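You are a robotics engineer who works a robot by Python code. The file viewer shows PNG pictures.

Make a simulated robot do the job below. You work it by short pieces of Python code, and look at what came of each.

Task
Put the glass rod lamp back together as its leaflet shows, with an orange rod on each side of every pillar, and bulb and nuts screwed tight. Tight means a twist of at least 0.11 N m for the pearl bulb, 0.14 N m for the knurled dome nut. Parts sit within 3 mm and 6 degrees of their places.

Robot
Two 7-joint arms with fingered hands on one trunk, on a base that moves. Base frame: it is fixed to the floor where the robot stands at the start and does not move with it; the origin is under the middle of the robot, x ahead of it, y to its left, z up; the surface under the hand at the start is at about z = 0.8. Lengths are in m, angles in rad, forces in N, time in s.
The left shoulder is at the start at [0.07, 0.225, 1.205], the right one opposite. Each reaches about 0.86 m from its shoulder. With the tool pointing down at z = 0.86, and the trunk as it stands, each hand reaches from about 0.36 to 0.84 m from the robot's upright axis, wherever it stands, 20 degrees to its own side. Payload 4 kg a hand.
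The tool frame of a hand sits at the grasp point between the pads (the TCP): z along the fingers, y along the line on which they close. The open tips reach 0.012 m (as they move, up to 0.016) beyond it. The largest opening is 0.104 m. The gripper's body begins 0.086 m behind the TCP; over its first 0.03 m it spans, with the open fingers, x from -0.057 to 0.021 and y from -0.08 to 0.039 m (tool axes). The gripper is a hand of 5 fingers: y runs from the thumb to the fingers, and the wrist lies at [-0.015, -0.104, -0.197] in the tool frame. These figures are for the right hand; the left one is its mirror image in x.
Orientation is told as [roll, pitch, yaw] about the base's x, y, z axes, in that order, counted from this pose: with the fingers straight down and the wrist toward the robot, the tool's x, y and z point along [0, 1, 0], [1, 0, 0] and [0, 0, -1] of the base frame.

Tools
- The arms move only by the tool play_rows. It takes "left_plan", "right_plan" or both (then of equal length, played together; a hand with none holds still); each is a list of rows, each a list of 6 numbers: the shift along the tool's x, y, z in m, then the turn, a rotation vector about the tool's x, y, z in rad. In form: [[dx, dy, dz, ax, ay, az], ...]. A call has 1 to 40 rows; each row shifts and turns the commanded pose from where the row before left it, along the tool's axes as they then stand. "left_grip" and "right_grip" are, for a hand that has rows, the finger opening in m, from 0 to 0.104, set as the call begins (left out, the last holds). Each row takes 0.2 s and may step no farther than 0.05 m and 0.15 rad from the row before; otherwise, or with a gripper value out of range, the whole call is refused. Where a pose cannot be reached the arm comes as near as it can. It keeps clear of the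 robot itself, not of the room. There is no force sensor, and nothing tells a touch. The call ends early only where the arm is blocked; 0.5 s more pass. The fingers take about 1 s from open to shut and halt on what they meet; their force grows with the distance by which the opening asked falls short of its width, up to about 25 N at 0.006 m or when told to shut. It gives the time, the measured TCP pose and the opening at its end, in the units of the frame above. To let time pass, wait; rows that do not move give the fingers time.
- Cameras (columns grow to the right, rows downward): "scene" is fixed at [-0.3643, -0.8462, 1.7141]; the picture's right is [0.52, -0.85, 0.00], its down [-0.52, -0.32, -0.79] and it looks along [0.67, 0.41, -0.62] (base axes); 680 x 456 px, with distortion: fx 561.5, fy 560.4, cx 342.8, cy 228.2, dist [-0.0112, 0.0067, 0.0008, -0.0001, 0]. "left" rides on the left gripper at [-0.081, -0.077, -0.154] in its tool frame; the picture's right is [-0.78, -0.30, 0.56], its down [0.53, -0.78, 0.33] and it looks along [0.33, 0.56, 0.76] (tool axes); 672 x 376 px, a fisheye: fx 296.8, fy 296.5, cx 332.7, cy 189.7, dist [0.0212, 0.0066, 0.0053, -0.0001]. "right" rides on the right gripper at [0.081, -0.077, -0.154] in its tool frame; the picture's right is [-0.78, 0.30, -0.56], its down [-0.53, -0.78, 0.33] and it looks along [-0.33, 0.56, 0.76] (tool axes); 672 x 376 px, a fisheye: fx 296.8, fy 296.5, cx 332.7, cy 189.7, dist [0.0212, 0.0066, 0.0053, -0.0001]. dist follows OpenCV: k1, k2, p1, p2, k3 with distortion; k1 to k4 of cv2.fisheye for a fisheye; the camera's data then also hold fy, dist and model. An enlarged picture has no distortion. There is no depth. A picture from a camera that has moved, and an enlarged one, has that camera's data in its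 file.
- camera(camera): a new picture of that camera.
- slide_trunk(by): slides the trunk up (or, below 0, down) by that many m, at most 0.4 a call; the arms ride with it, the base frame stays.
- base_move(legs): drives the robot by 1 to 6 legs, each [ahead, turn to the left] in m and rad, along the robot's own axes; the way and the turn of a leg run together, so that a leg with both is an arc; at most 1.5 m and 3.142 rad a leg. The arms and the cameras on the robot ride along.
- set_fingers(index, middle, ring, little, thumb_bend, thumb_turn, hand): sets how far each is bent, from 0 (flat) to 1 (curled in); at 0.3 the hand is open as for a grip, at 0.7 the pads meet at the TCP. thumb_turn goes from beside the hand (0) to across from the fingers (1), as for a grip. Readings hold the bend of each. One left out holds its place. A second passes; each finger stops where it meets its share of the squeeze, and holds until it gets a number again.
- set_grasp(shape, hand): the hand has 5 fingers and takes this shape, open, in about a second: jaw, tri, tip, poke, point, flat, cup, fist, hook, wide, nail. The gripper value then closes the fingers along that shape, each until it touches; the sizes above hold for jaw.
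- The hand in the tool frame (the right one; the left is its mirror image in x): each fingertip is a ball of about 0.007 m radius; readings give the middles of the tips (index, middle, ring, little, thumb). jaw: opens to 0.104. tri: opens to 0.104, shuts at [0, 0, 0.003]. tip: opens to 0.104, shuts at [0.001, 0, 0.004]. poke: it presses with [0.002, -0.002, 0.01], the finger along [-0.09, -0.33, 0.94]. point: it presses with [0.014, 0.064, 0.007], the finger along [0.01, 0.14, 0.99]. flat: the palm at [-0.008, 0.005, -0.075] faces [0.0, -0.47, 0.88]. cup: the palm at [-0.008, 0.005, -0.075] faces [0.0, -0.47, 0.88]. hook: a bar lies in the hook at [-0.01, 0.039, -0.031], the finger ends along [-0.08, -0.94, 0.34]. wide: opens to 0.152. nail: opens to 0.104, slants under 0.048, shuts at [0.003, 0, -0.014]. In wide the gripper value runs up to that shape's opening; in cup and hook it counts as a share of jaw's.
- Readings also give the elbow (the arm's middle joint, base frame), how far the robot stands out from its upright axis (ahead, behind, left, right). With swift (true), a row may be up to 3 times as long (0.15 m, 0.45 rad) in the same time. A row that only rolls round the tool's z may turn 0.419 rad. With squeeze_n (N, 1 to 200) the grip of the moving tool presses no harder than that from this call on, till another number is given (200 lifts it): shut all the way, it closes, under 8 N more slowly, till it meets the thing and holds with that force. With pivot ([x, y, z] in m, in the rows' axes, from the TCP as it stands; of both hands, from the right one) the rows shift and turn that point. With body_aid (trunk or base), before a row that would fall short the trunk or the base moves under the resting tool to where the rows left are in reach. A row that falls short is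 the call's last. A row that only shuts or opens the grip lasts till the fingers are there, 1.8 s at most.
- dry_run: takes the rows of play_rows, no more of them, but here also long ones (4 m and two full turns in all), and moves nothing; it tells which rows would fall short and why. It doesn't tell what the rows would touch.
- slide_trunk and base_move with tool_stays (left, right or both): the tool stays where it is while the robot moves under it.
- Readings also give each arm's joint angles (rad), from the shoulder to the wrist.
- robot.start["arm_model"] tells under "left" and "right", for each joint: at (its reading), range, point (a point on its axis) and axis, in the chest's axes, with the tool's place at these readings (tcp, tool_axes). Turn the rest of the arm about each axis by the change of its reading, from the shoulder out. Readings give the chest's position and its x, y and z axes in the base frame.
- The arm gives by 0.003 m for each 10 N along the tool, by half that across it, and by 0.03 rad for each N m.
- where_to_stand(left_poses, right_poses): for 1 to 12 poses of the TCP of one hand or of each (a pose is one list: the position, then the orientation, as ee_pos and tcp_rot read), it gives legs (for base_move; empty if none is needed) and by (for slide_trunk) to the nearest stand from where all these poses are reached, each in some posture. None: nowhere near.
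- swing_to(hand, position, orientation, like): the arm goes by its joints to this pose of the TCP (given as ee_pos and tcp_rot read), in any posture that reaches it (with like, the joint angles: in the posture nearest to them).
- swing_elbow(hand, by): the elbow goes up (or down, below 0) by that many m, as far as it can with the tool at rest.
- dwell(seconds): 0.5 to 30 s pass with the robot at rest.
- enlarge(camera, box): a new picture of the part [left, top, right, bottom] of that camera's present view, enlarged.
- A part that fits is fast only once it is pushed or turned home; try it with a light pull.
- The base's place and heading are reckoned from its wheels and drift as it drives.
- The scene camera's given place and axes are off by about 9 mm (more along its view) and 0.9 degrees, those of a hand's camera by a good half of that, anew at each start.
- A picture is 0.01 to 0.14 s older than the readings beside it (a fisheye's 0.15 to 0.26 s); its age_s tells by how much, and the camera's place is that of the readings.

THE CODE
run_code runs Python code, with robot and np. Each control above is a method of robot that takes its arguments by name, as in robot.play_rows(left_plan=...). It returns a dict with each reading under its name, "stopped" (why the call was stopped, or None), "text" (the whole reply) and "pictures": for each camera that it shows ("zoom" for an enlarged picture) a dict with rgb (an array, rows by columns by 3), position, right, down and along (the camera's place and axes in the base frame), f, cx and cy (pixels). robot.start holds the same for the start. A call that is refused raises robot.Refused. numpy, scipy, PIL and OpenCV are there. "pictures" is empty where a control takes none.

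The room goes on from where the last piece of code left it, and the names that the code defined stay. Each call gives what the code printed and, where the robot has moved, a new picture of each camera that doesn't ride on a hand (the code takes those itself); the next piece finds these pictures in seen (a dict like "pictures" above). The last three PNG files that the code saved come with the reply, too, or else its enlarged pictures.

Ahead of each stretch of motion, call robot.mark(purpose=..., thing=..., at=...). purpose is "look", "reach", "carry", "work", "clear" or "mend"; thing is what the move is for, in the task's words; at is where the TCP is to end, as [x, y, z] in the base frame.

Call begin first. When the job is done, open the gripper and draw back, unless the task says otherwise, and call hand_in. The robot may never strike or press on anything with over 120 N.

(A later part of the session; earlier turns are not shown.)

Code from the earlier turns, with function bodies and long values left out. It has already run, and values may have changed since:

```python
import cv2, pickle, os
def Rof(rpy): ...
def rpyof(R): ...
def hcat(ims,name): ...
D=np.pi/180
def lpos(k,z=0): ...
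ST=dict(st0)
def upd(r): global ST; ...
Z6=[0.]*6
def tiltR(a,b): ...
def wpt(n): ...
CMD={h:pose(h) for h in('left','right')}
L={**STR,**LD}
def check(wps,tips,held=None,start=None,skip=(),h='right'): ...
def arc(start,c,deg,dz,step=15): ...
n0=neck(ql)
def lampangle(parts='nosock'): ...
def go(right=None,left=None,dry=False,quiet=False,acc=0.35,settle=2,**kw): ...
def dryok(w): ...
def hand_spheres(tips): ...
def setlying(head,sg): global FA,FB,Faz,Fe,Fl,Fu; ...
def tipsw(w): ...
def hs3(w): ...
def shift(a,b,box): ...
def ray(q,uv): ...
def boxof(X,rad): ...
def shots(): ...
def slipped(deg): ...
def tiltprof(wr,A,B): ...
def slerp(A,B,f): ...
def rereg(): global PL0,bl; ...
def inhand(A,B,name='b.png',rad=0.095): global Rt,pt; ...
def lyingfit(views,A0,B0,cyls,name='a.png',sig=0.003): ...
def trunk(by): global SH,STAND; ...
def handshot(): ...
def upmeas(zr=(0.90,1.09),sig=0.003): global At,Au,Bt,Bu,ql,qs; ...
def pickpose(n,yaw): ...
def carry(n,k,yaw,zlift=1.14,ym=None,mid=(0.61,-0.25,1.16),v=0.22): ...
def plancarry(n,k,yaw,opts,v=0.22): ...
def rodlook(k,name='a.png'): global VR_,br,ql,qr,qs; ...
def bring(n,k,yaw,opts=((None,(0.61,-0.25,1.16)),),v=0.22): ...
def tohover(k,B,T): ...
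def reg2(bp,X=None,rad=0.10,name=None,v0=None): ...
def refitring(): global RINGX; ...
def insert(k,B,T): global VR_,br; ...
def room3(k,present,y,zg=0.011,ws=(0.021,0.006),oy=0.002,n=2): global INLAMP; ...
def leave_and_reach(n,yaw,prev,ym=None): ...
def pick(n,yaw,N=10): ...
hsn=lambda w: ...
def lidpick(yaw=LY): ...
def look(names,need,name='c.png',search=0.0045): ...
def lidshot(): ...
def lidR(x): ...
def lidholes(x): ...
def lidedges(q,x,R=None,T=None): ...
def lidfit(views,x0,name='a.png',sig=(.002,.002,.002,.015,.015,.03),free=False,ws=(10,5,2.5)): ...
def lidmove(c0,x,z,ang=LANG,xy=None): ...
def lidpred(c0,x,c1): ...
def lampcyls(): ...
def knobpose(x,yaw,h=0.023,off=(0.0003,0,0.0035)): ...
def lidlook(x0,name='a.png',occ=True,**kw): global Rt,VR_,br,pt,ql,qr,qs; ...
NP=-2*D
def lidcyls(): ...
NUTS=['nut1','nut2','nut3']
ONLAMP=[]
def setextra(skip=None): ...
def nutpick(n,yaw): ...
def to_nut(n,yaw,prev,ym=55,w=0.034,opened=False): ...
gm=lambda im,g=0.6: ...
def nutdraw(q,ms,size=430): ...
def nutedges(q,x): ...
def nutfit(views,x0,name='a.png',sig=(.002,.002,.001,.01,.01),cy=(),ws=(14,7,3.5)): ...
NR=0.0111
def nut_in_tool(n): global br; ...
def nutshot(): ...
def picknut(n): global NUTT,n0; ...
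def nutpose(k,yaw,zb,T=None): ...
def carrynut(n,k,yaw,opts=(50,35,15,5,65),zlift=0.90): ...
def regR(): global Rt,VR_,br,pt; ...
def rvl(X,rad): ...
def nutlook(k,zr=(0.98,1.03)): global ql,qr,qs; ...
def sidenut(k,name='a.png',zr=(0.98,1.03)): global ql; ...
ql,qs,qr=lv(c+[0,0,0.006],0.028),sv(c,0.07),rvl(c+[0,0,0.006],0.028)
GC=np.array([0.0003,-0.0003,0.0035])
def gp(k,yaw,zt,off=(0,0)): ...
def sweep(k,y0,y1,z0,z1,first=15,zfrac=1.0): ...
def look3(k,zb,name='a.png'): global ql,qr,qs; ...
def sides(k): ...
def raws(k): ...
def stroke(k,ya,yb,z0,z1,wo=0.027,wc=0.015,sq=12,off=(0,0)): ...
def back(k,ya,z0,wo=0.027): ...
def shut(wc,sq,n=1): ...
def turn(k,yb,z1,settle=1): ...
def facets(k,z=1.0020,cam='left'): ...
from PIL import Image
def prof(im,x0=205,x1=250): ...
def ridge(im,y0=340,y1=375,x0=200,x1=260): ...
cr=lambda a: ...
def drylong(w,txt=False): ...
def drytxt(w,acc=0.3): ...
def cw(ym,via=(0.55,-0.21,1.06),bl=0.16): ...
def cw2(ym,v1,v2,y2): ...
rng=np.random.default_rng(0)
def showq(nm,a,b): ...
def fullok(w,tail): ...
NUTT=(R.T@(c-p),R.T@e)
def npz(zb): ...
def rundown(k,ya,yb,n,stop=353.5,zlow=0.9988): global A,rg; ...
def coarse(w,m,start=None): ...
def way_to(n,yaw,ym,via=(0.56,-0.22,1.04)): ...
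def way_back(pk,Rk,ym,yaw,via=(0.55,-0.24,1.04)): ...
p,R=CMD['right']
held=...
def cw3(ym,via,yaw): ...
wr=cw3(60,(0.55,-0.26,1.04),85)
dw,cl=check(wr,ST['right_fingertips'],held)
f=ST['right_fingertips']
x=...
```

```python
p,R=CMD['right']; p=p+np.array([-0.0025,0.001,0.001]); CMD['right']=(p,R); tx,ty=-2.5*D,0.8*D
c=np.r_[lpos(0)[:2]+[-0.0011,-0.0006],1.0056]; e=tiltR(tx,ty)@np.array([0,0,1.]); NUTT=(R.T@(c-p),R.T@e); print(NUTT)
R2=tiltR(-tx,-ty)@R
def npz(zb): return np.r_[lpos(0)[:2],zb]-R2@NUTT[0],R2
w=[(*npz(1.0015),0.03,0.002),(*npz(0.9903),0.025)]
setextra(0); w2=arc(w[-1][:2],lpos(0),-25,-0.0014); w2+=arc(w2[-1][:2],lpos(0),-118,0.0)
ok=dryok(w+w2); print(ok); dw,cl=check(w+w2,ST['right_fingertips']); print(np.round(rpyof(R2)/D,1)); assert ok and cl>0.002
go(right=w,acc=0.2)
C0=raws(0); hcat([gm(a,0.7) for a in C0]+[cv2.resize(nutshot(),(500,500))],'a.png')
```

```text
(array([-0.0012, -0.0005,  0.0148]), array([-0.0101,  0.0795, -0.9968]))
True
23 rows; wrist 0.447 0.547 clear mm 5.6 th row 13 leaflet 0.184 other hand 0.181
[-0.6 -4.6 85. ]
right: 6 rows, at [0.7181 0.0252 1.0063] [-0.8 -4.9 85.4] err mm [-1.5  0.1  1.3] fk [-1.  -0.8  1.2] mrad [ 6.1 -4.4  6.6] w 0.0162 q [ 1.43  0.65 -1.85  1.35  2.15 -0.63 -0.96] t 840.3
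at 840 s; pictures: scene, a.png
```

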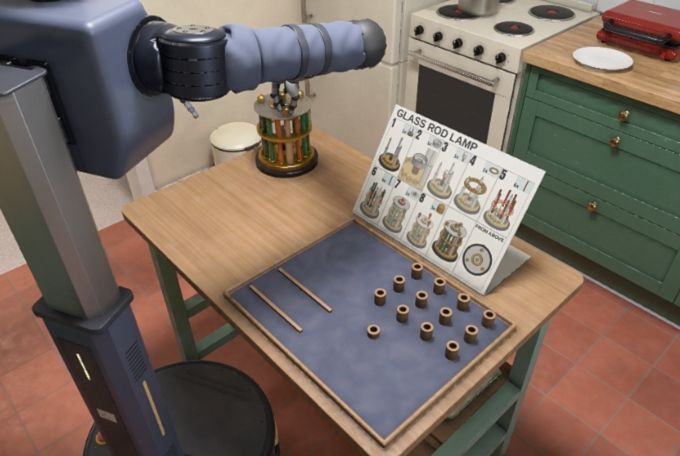

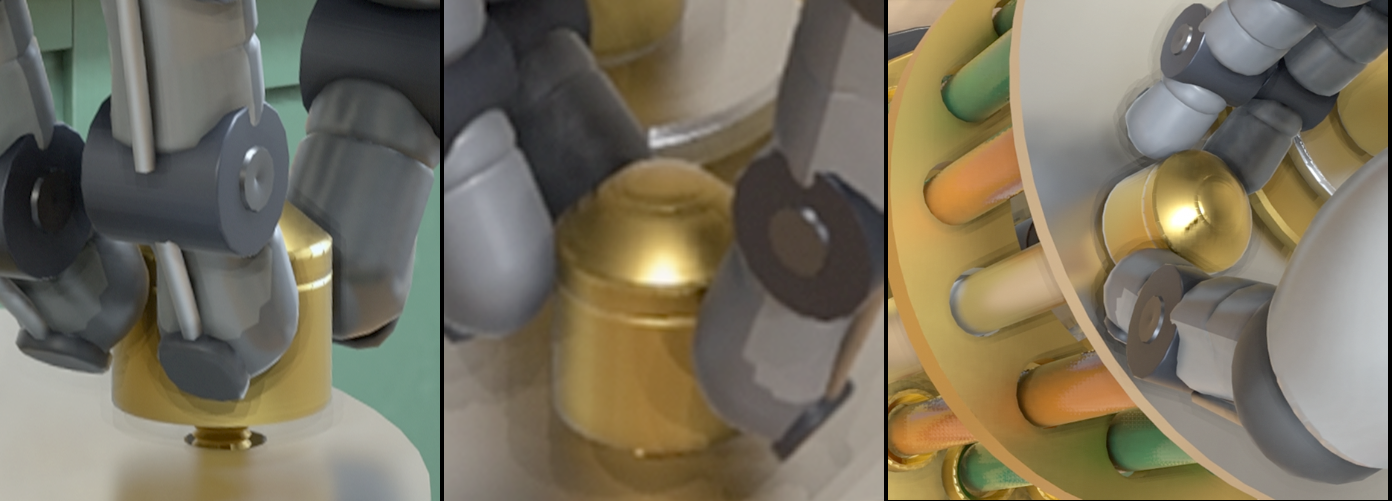

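```python
p,R=CMD['right']; CMD['right']=(p+np.array([-0.001,-0.0003,0.0006]),R)
robot.mark(purpose='work',thing='knurled dome nut',at=[float(lpos(0)[0]),float(lpos(0)[1]),1.002])
go(right=w2,settle=1); f=ST['right_fingertips']; print(f[0],f[1],f[4])
C1=raws(0); hcat([gm(a,0.7) for a in C1]+[cv2.resize(nutshot(),(500,500))],'a.png'); rg=ridge(C1[1],310,335); print(rg)
for y in (-70,-58,-30,0,20,40,60,80,100,120,130):
    a=gp(0,y,0.9990); print(y,end=' '); check([(a[0]+[0,0,0.0002],a[1],0.1)],tipsw(0.027),start=a)
for ya,yb in ((118,-58),(128,-66),(135,-72)):
    print(ya,yb,drylong(sweep(0,-58,ya,1.0,1.0)+sweep(0,ya,yb,1.0,1.0)))
```

```text
right: 21 rows, at [0.7232 0.0279 1.0043] [ -0.3  -4.8 -57.5] err mm [1.4 0.9 0.7] fk [ 0.9 -0.8  0.8] mrad [-0.2 -6.1  8.1] w 0.0162 q [ 1.3   0.17 -1.66  1.23  0.82 -1.85  2.29] t 845.2
[0.0084, 0.0131, 0.0043] [-0.009, 0.0148, 0.0035] [0.0001, -0.0155, 0.0027]
324.1170004680753
-70 1 rows; wrist 0.563 0.563 clear mm 5.5 f0 row 0 leaflet 0.228 other hand 0.193
-58 1 rows; wrist 0.541 0.541 clear mm 5.5 f0 row 0 leaflet 0.229 other hand 0.193
-30 1 rows; wrist 0.494 0.494 clear mm 5.5 f0 row 0 leaflet 0.235 other hand 0.205
0 1 rows; wrist 0.461 0.461 clear mm 4.1 f0 row 0 leaflet 0.236 other hand 0.237
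20 1 rows; wrist 0.457 0.457 clear mm 1.8 f0 row 0 leaflet 0.242 other hand 0.226
40 1 rows; wrist 0.467 0.467 clear mm 2.5 f0 row 0 leaflet 0.238 other hand 0.216
60 1 rows; wrist 0.491 0.491 clear mm -0.1 f1 row 0 leaflet 0.216 other hand 0.209
80 1 rows; wrist 0.523 0.523 clear mm 2.1 f1 row 0 leaflet 0.197 other hand 0.199
100 1 rows; wrist 0.559 0.559 clear mm 4.9 f1 row 0 leaflet 0.192 other hand 0.194
120 1 rows; wrist 0.594 0.594 clear mm 5.5 f0 row 0 leaflet 0.204 other hand 0.196
130 1 rows; wrist 0.61 0.61 clear mm 5.5 f0 row 0 leaflet 0.193 other hand 0.2
118 -58 True
128 -66 True
135 -72 True
at 845 s; pictures: scene, a.png
```

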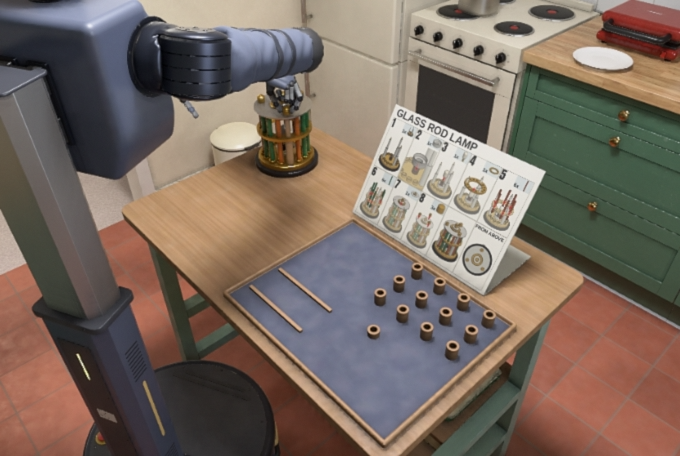

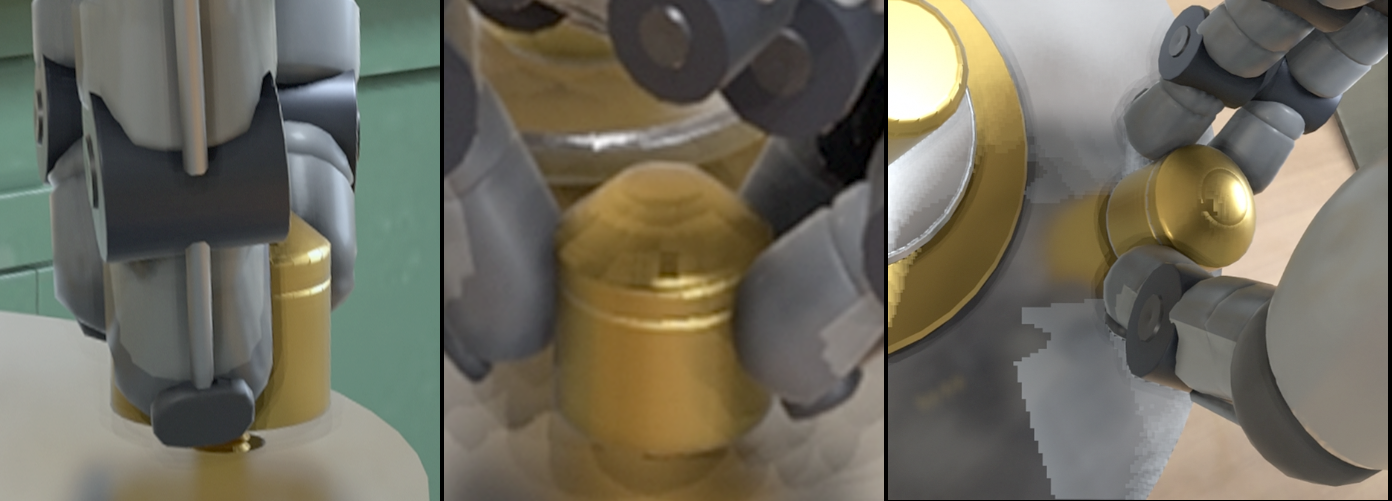

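```python
p,R=CMD['right']; CMD['right']=(p+np.array([0.0008,0.0002,0.0004]),R)
def retw(k,ya,z0,hump):
    y=rpyof(CMD['right'][1])[2]/D; zc=(CMD['right'][0]+CMD['right'][1]@GC)[2]; n=int(np.ceil(abs(ya-y)/12)); out=[]
    for f in np.linspace(0,1,n+1)[1:]:
        yy=y+(ya-y)*f; out.append((*gp(k,yy,zc+(z0-zc)*f+hump*np.clip(min((yy+25)/35,(ya-yy)/35),0,1)),0.2,0))
    return out
def back(k,ya,z0,wo=0.0265,hump=0.003):
    w=retw(k,ya,z0,hump); upd(robot.play_rows(right_plan=[Z6],right_grip=wo)); go(right=w,settle=1,quiet=True)
def stroke(k,ya,yb,z0,z1,wo=0.0265,wc=0.015,sq=12):
    back(k,ya,z0,wo); shut(wc,sq); turn(k,yb,z1)
w=retw(0,125,0.9985,0.003); check(w,tipsw(0.0265)); check(sweep(0,125,-60,0.9982,0.9982),tipsw(0.015),start=w[-1][:2]); print(dryok(w))
rundown(0,125,-60,2)
```

```text
25 rows; wrist 0.455 0.602 clear mm 2.0 f1 row 15 leaflet 0.193 other hand 0.184
25 rows; wrist 0.457 0.598 clear mm 2.7 f1 row 8 leaflet 0.191 other hand 0.192
True
grip 0.019 [0.0081, 0.0152, 0.003] [-0.0088, 0.014, 0.0029] [0.0, -0.0156, 0.0019]
right: 26 rows, at [0.721  0.0253 1.0039] [  0.4  -1.2 -59.4] err mm [ 0.1  0.  -0.1] fk [ 0.2  0.4 -0.6] mrad [ 0.5 -7.8 10.3] w 0.0151 q [ 1.34  0.2  -1.71  1.26  0.93 -1.8   2.35] t 858.5
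end  0.0151 [0.0081, 0.0154, 0.0039] [-0.0092, 0.0122, 0.0042] [0.0004, -0.0155, 0.0026]
ridge 329.3 advance 0.52
grip 0.0197 [0.0081, 0.0154, 0.0034] [-0.0089, 0.0147, 0.002] [0.0002, -0.0145, 0.002]
right: 26 rows, at [0.7208 0.0257 1.0024] [  0.   -1.  -59.8] err mm [-0.1  0.4 -1. ] fk [ 0.8  1.5 -1.5] mrad [-0.5 -0.3  3.2] w 0.0182 q [ 1.35  0.2  -1.72  1.25  0.95 -1.8   2.35] t 871.4
end  0.0182 [0.0076, 0.0141, 0.0035] [-0.0091, 0.0145, 0.002] [0.0007, -0.0142, 0.0019]
ridge 334.2 advance 0.49
at 871 s; pictures: scene, a.png
```

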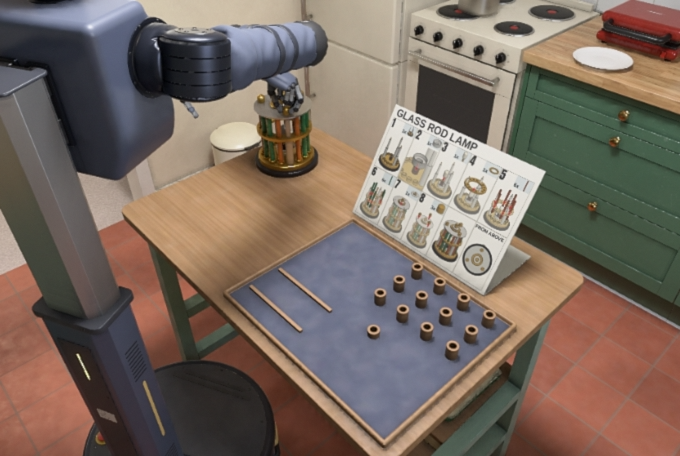

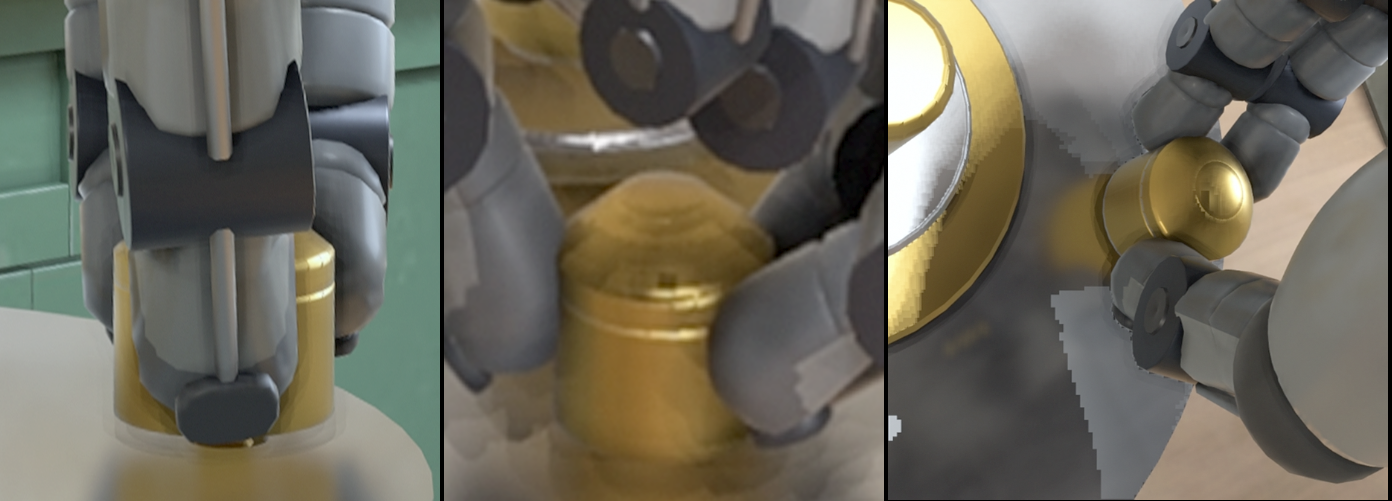

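```python
rundown(0,125,-60,4,stop=355,zlow=0.9992); print(lampangle())
```

```text
grip 0.0172 [0.008, 0.0136, 0.0043] [-0.0095, 0.0158, 0.0031] [-0.0001, -0.0158, 0.0033]
right: 26 rows, at [0.7215 0.0255 1.0021] [  0.3  -1.1 -59.6] err mm [ 0.6  0.2 -0.8] fk [1.  0.8 0.2] mrad [ 0.8 -6.5  6.3] w 0.0156 q [ 1.35  0.2  -1.73  1.25  0.95 -1.78  2.36] t 884.8
end  0.0156 [0.0093, 0.0145, 0.0043] [-0.0092, 0.0154, 0.0038] [-0.0001, -0.0158, 0.0033]
ridge 337.9 advance 0.38
grip 0.0168 [0.0095, 0.0148, 0.0038] [-0.0092, 0.0144, 0.0034] [-0.0003, -0.0169, 0.0035]
right: 26 rows, at [0.7208 0.0249 1.0026] [  0.3  -1.2 -59.6] err mm [-0.1 -0.4 -0.1] fk [-0.7  1.3  1.2] mrad [-0.6 -6.1  6.3] w 0.0151 q [ 1.36  0.2  -1.74  1.25  0.96 -1.79  2.35] t 898.3
end  0.0151 [0.0091, 0.0146, 0.0045] [-0.009, 0.0124, 0.0038] [0.0005, -0.0158, 0.0018]
ridge 341.9 advance 0.39
grip 0.0186 [0.0084, 0.0146, 0.0044] [-0.0093, 0.0135, 0.0019] [0.0, -0.015, 0.0016]
right: 26 rows, at [0.7205 0.0263 1.0014] [  0.4  -0.9 -59.8] err mm [-0.4  1.  -1.3] fk [-1.6 -0.3 -1.1] mrad [ 4.8 -5.3  4.3] w 0.017 q [ 1.36  0.2  -1.73  1.26  0.96 -1.79  2.36] t 912.7
end  0.017 [0.0084, 0.0146, 0.0044] [-0.0084, 0.013, 0.0026] [0.0016, -0.0147, 0.0035]
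ridge 346.0 advance 0.41
grip 0.0204 [0.0082, 0.0135, 0.0027] [-0.0089, 0.014, 0.0036] [0.0006, -0.015, 0.0018]
right: 26 rows, at [0.72   0.0253 1.0008] [  0.5  -0.8 -59.6] err mm [-0.9  0.  -1.9] fk [ 0.8  1.  -1.4] mrad [ 7.  -5.2  7.3] w 0.0178 q [ 1.36  0.2  -1.74  1.26  0.96 -1.78  2.36] t 926.8
end  0.0178 [0.0082, 0.0135, 0.0027] [-0.0085, 0.0132, 0.0024] [0.0006, -0.015, 0.0018]
ridge 350.8 advance 0.48
(array([0.02, 0.33, 0.01]), np.float64(0.4))
at 927 s; pictures: scene, a.png
```

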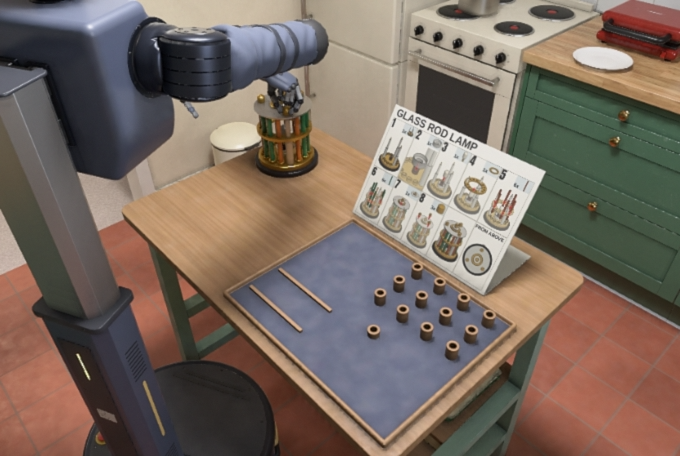

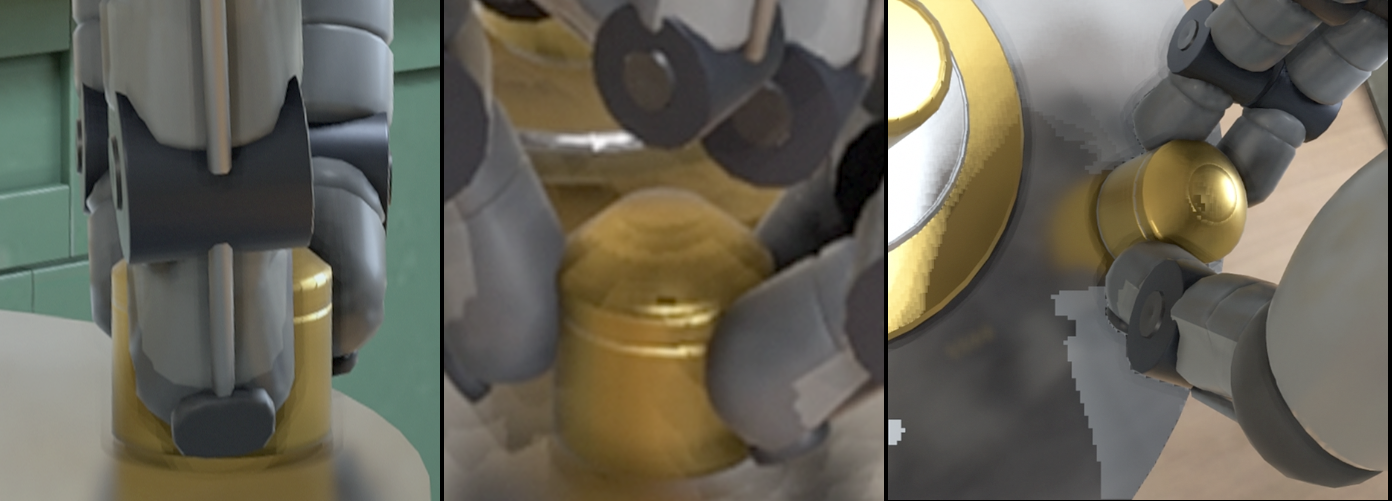

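```python
rundown(0,125,-60,2,stop=358,zlow=0.9995)
```

```text
grip 0.0176 [0.0079, 0.014, 0.0028] [-0.0095, 0.0135, 0.0034] [0.0013, -0.016, 0.0032]
right: 26 rows, at [0.7208 0.0259 1.0022] [  0.2  -1.2 -59.8] err mm [-0.1  0.6 -0.8] fk [-1.4  1.2 -0.6] mrad [-1.1 -5.2  4.3] w 0.0171 q [ 1.36  0.2  -1.74  1.25  0.97 -1.78  2.36] t 940.3
end  0.0171 [0.0085, 0.0141, 0.0031] [-0.0095, 0.0131, 0.0027] [0.0013, -0.016, 0.0032]
ridge 355.6 advance 0.48
grip 0.0178 [0.0084, 0.0141, 0.0026] [-0.0095, 0.0153, 0.0025] [-0.0002, -0.0146, 0.0033]
right: 26 rows, at [0.7212 0.0247 1.0031] [  0.5  -1.3 -59.8] err mm [ 0.3 -0.6  0.1] fk [ 0.8 -0.1 -0.3] mrad [ 0.1 -9.2  3.4] w 0.0175 q [ 1.37  0.2  -1.75  1.26  0.97 -1.78  2.37] t 954.1
end  0.0175 [0.0097, 0.0135, 0.0028] [-0.0095, 0.0133, 0.0027] [-0.0002, -0.016, 0.003]
ridge 361.1 advance 0.55
at 954 s; pictures: scene, a.png
```

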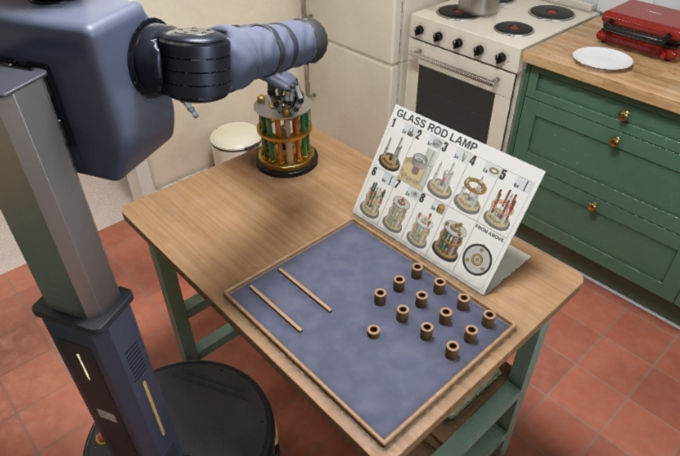

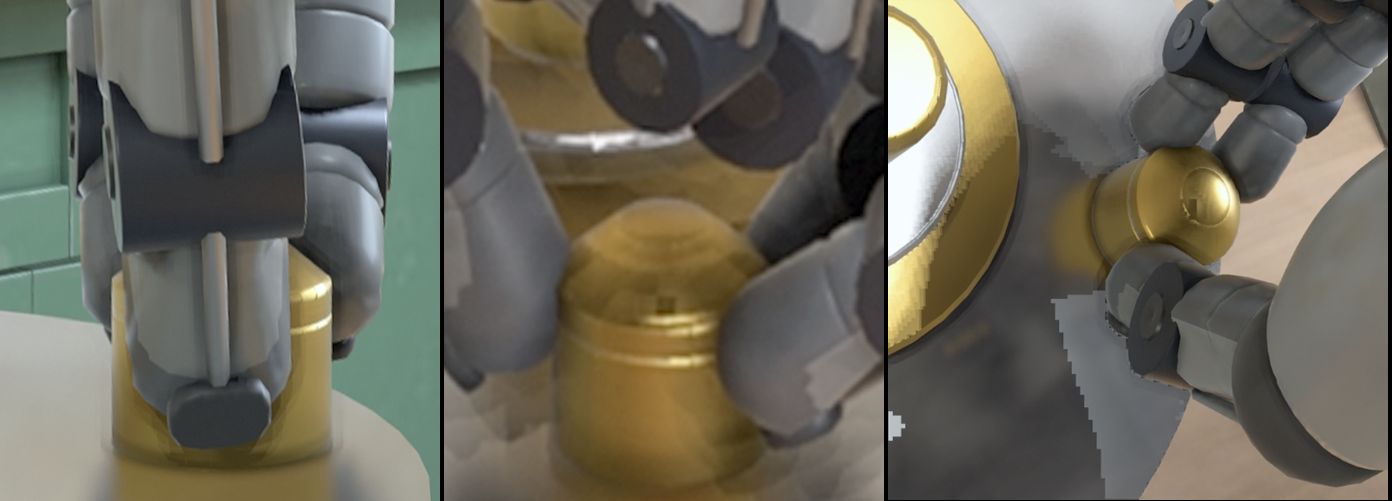

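```python
back(0,110,0.9988); shut(0.013,25,1); h0=nutshot()
turn(0,40,0.9988); F0=facets(0); h1=nutshot(); A1_=raws(0)
turn(0,8,0.9988); F1=facets(0); h2=nutshot(); A=raws(0); print(ridge(A[1],350,372),lampangle())
Image.fromarray(gm(np.vstack([F0,F1]),0.7)).save('b.png')
hcat([cv2.resize(h,(450,450)) for h in(h0,h1,h2)]+[gm(A[1],0.7)],'a.png')
```

```text
grip 0.017 [0.0092, 0.0135, 0.0033] [-0.0101, 0.0132, 0.0024] [0.0003, -0.0146, 0.0018]
right: 12 rows, at [0.7204 0.0251 1.0023] [-0.3 -1.1 40.3] err mm [-1.  -0.5 -0. ] fk [-2.4 -0.8  0.2] mrad [-3.6 -5.1  5.8] w 0.0164 q [ 1.58  0.62 -2.06  1.66  0.92 -0.59  0.97] t 964.5
end  0.0164 [0.0092, 0.0135, 0.0033] [-0.0095, 0.0137, 0.0037] [0.0003, -0.0146, 0.0018]
right: 7 rows, at [0.7206 0.0252 1.0022] [ 0.2 -1.2  8.7] err mm [-0.7 -0.2 -0.1] fk [-0.7 -0.  -0.1] mrad [ 3.5 -3.1 12.4] w 0.0163 q [ 1.49  0.55 -1.92  1.7   0.71 -1.07  1.57] t 966.1
end  0.0163 [0.0093, 0.0125, 0.0038] [-0.0095, 0.0137, 0.0037] [-0.0019, -0.0157, 0.0018]
362.44157937169075 (array([-0.07,  0.32,  0.03]), np.float64(0.34))
at 966 s; pictures: scene, b.png, a.png
```

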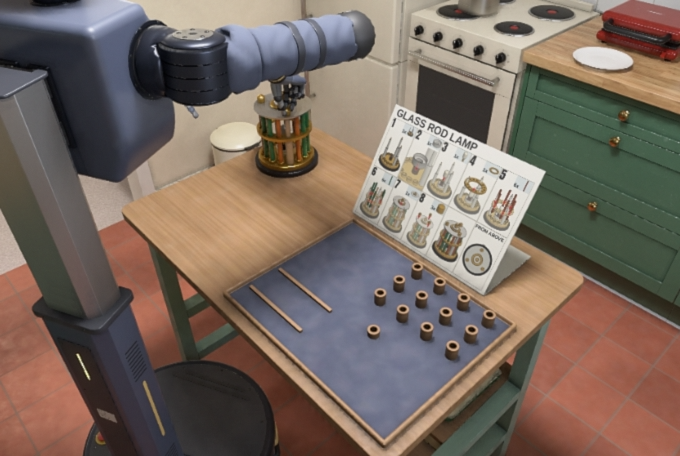

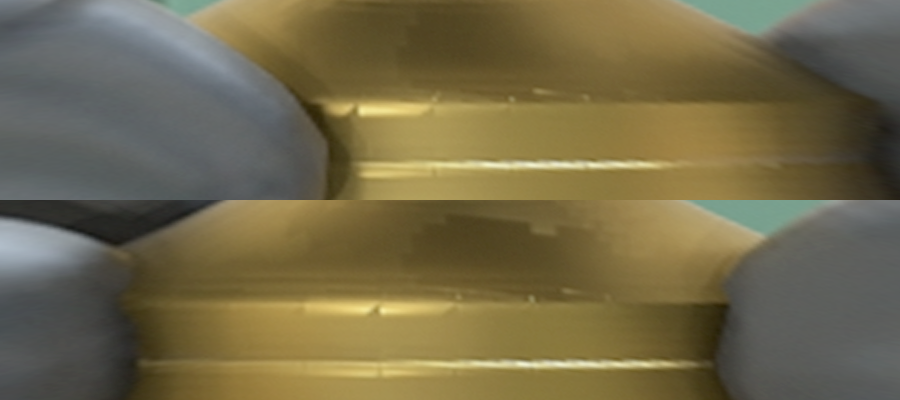

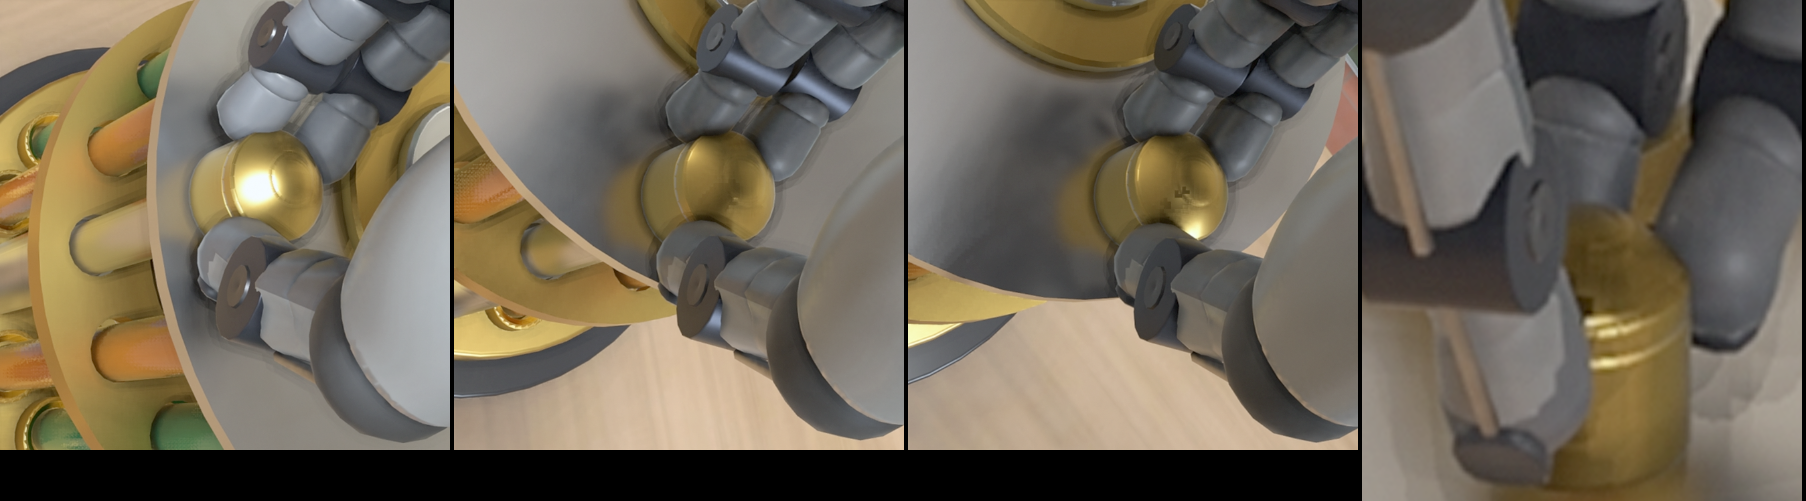

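```python
turn(0,-24,0.9988); F2=facets(0); h3=nutshot(); A3=raws(0); print(ridge(A3[1],350,372),lampangle())
Image.fromarray(gm(np.vstack([F0,F1,F2]),0.7)).save('c.png')
hcat([cv2.resize(h,(450,450)) for h in(h2,h3)]+[gm(A3[1],0.7)],'a.png'); Image.fromarray(np.vstack([cr(A[1]),cr(A3[1])])).save('b.png')
```

```text
right: 7 rows, at [0.7203 0.0246 1.0021] [  0.1  -1.2 -23.7] err mm [-0.8 -0.7 -0.2] fk [ 0.2 -0.2 -0.3] mrad [ 0.4 -4.1  5.9] w 0.0166 q [ 1.43  0.39 -1.84  1.58  0.78 -1.48  1.99] t 967.7
end  0.0166 [0.0084, 0.0144, 0.0038] [-0.0099, 0.0122, 0.0029] [-0.0019, -0.0157, 0.0018]
362.9003688171506 (array([-0.04,  0.35,  0.05]), np.float64(0.35))
at 968 s; pictures: scene, c.png, a.png, b.png
```

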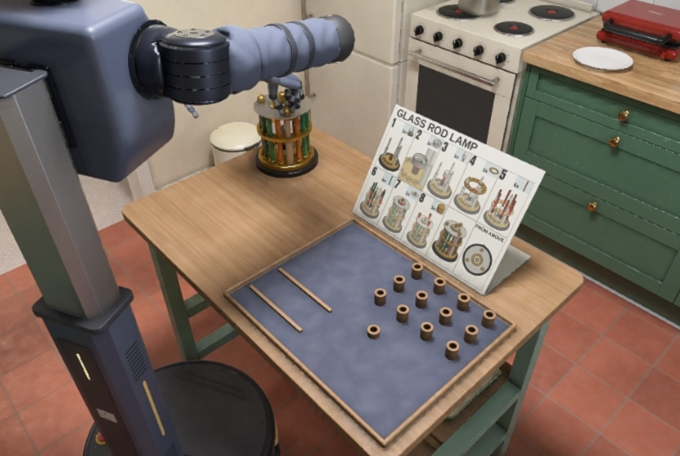

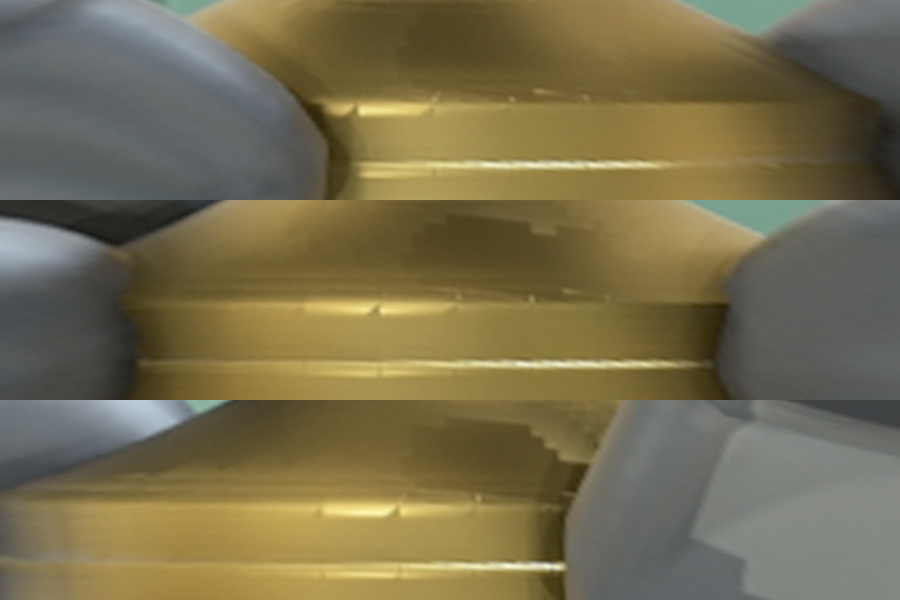

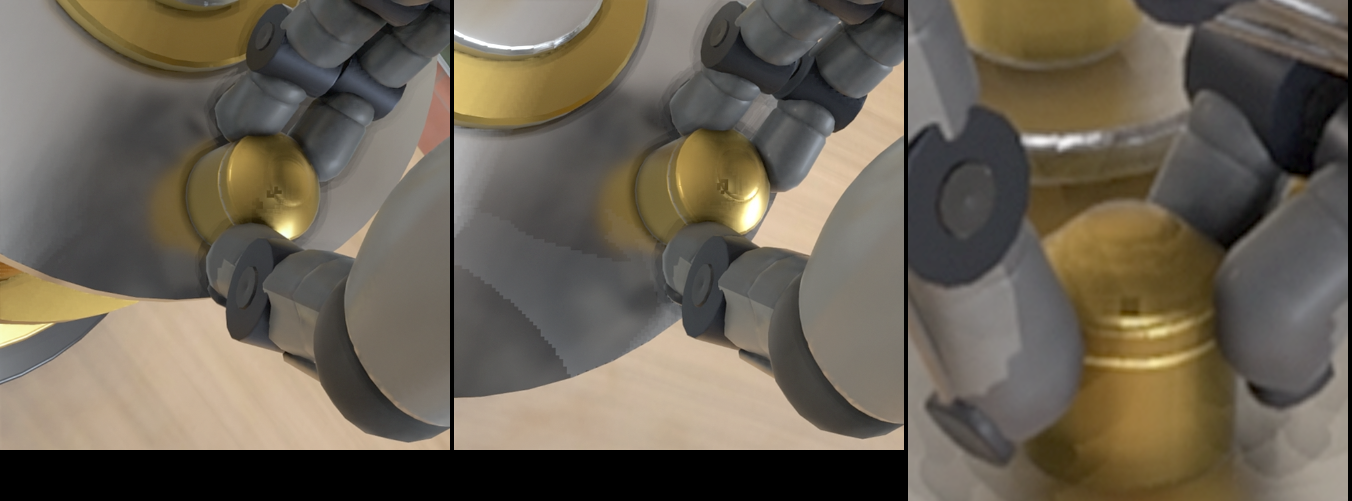

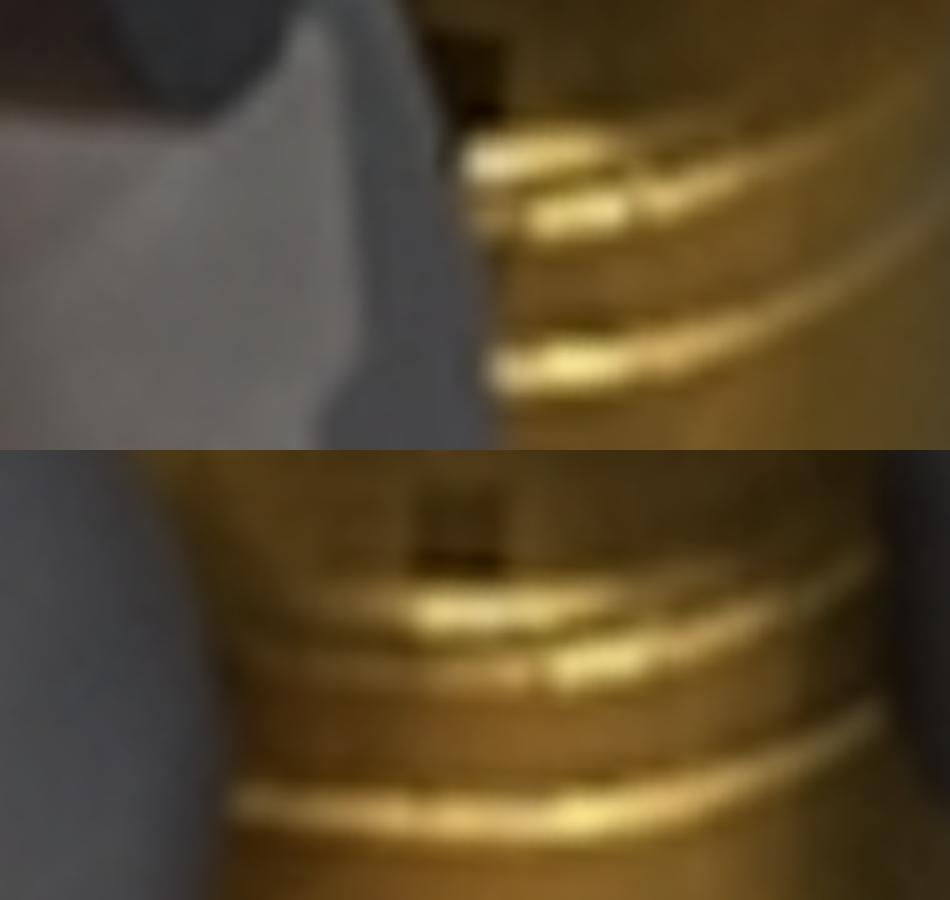

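```python
turn(0,-56,0.9988); h4=nutshot(); A4=raws(0); print(ridge(A4[1],350,372),lampangle())
hcat([cv2.resize(h,(450,450)) for h in(h3,h4)]+[gm(A4[0],0.7)],'a.png'); Image.fromarray(np.vstack([cr(A3[1]),cr(A4[1])])).save('b.png')
```

```text
right: 7 rows, at [0.7198 0.0236 1.0026] [  0.3  -1.1 -55.5] err mm [-1.1 -1.7  0.3] fk [-1.9 -0.7 -1.3] mrad [ 1.5 -5.   8.5] w 0.0164 q [ 1.35  0.22 -1.73  1.31  0.92 -1.77  2.31] t 969.3
end  0.0164 [0.01, 0.0137, 0.0034] [-0.0105, 0.0108, 0.0015] [-0.001, -0.0149, 0.002]
363.0242699123919 (array([-0.  ,  0.33,  0.02]), np.float64(0.36))
at 969 s; pictures: scene, a.png, b.png
```

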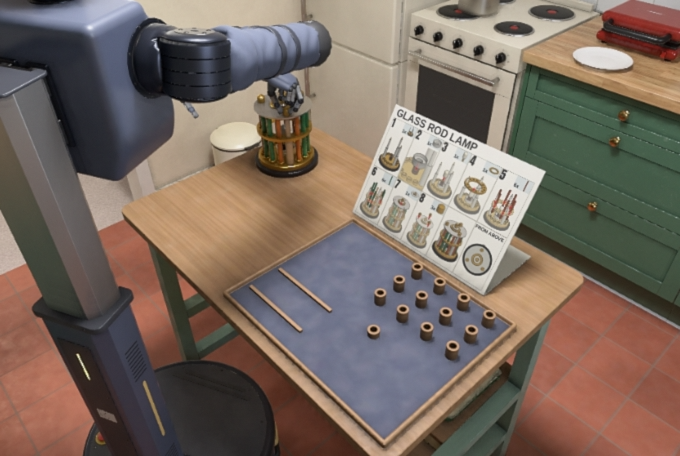

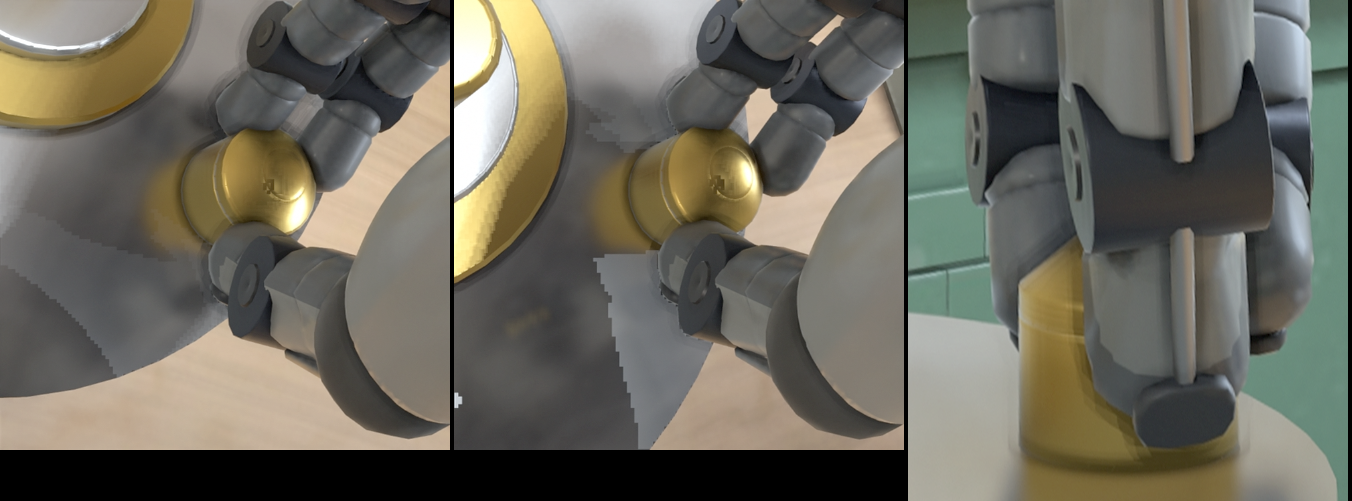

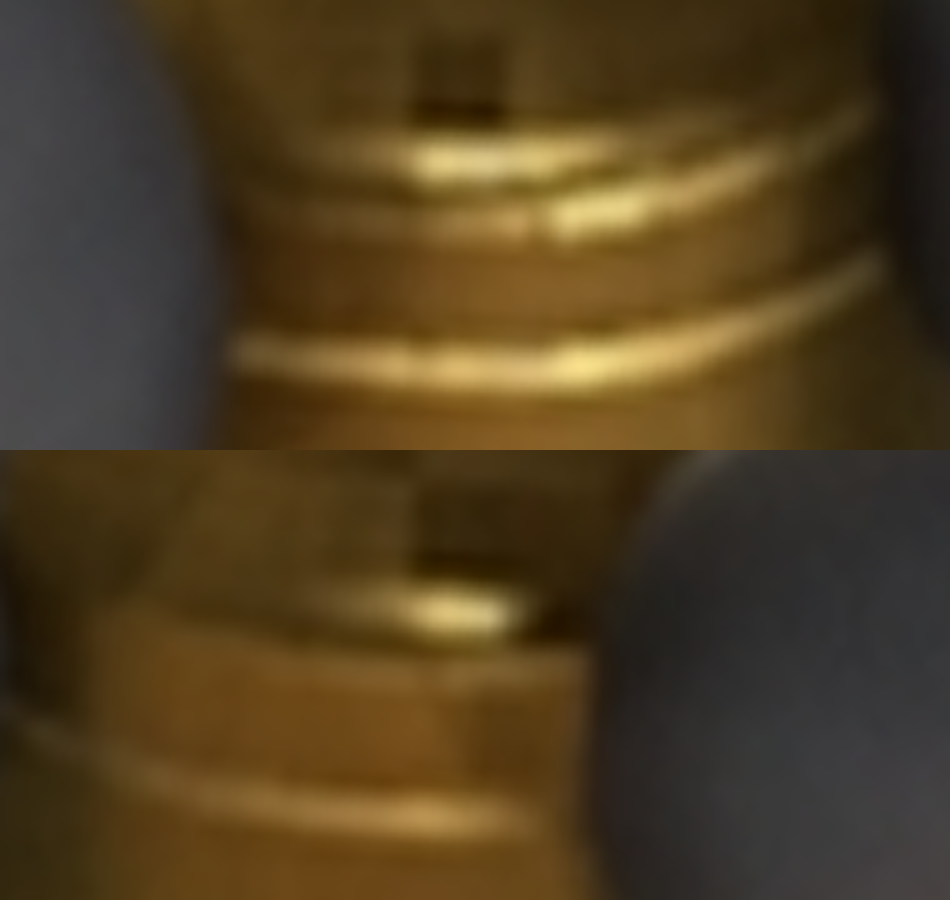

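```python
p,R=CMD['right']; ONLAMP[:]=[10,5,0]
robot.mark(purpose='clear',thing='knurled dome nut',at=[0.62,-0.14,1.10])
upd(robot.play_rows(right_plan=[Z6],right_grip=0.034))
A5=raws(0); print(ridge(A5[1],350,372)); Image.fromarray(np.vstack([cr(A3[1]),cr(A5[1])])).save('b.png')
F3=facets(0); Image.fromarray(gm(np.vstack([F2,F3]),0.7)).save('c.png')
```

```text
362.38231950998306
at 971 s; pictures: scene, b.png, c.png
```

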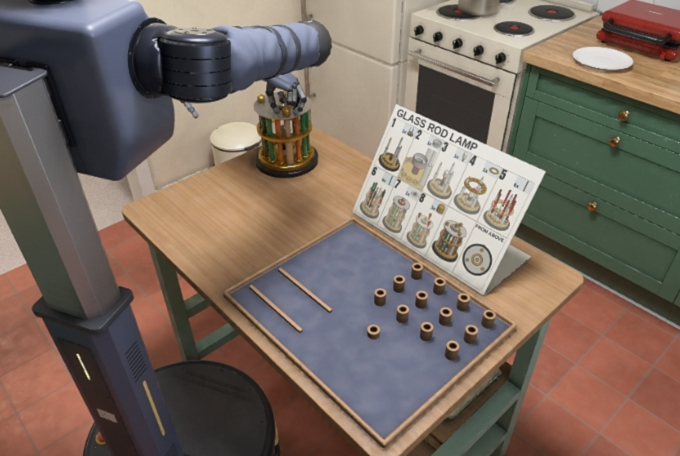

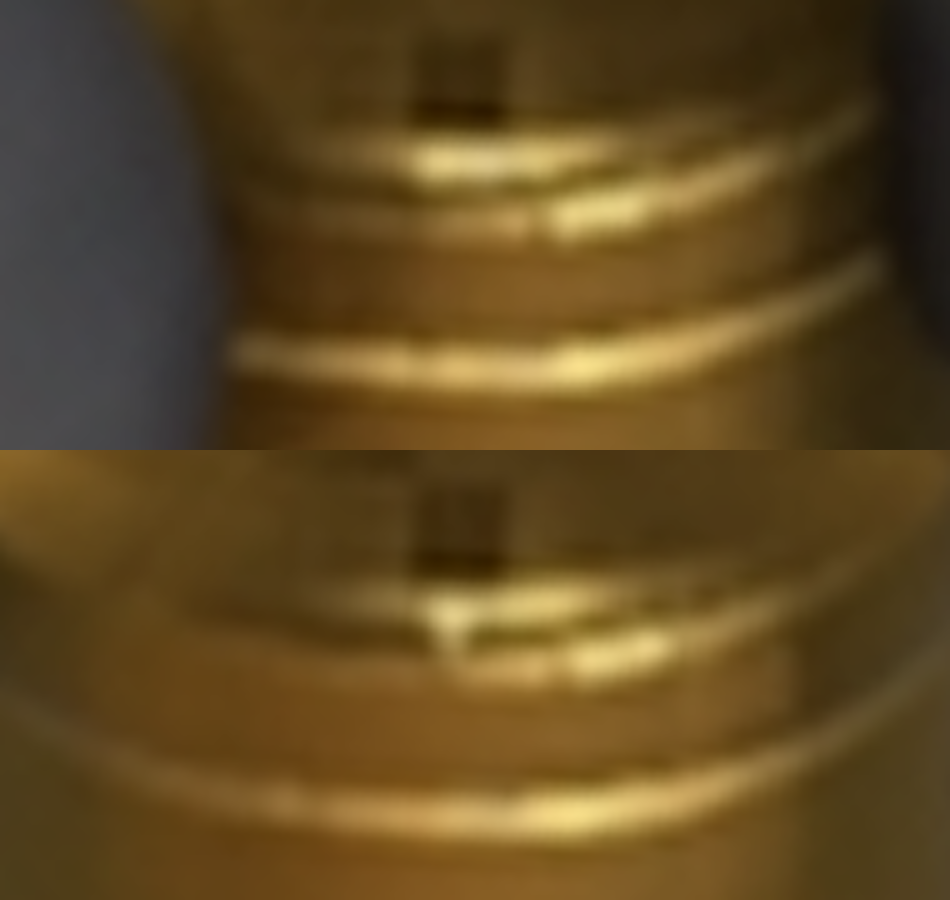

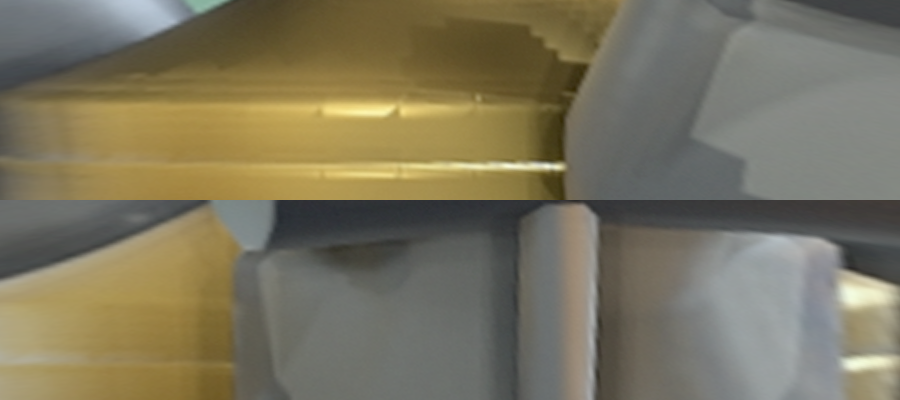

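```python
robot.mark(purpose='work',thing='knurled dome nut',at=[float(lpos(0)[0]),float(lpos(0)[1]),1.002])
w=sweep(0,-56,8,0.9988,0.9983); setextra(0); check(w,tipsw(0.0265))
go(right=w,settle=1,quiet=True,right_grip=0.0265); Fa=facets(0); shut(0.013,25,1); Fb=facets(0); h0=nutshot()
turn(0,-2,0.9983); Fc=facets(0); h1=nutshot()
turn(0,-12,0.9983); Fd=facets(0); h2=nutshot()
Image.fromarray(gm(np.vstack([F2[60:],Fa[60:],Fb[60:],Fc[60:],Fd[60:]]),0.7)).save('c.png'); hcat([cv2.resize(h,(450,450)) for h in(h0,h1,h2)],'a.png')
```

```text
10 rows; wrist 0.456 0.531 clear mm 2.5 f0 row 9 leaflet 0.231 other hand 0.193
grip 0.0152 [0.0104, 0.0126, 0.0031] [-0.0087, 0.0135, 0.0027] [0.0003, -0.0139, 0.0018]
right: 4 rows, at [0.721  0.0272 1.0006] [ 0.3 -1.3 -1.4] err mm [-0.2  1.9 -1.2] fk [-0.5  0.4 -0.3] mrad [ 4.9 -4.7 10. ] w 0.0152 q [ 1.47  0.49 -1.91  1.68  0.71 -1.21  1.73] t 975.6
end  0.0152 [0.0083, 0.0129, 0.0035] [-0.0082, 0.0148, 0.0041] [-0.0005, -0.0146, 0.0037]
right: 4 rows, at [0.7201 0.0258 1.0007] [  0.2  -1.2 -11.3] err mm [-1.1  0.5 -1.1] fk [-0.5 -0.3  0. ] mrad [ 2.2 -4.1 11.5] w 0.0154 q [ 1.44  0.45 -1.87  1.64  0.74 -1.34  1.84] t 976.7
end  0.0154 [0.0083, 0.0129, 0.0035] [-0.0091, 0.0138, 0.0031] [-0.0005, -0.0146, 0.0037]
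at 977 s; pictures: scene, c.png, a.png
```

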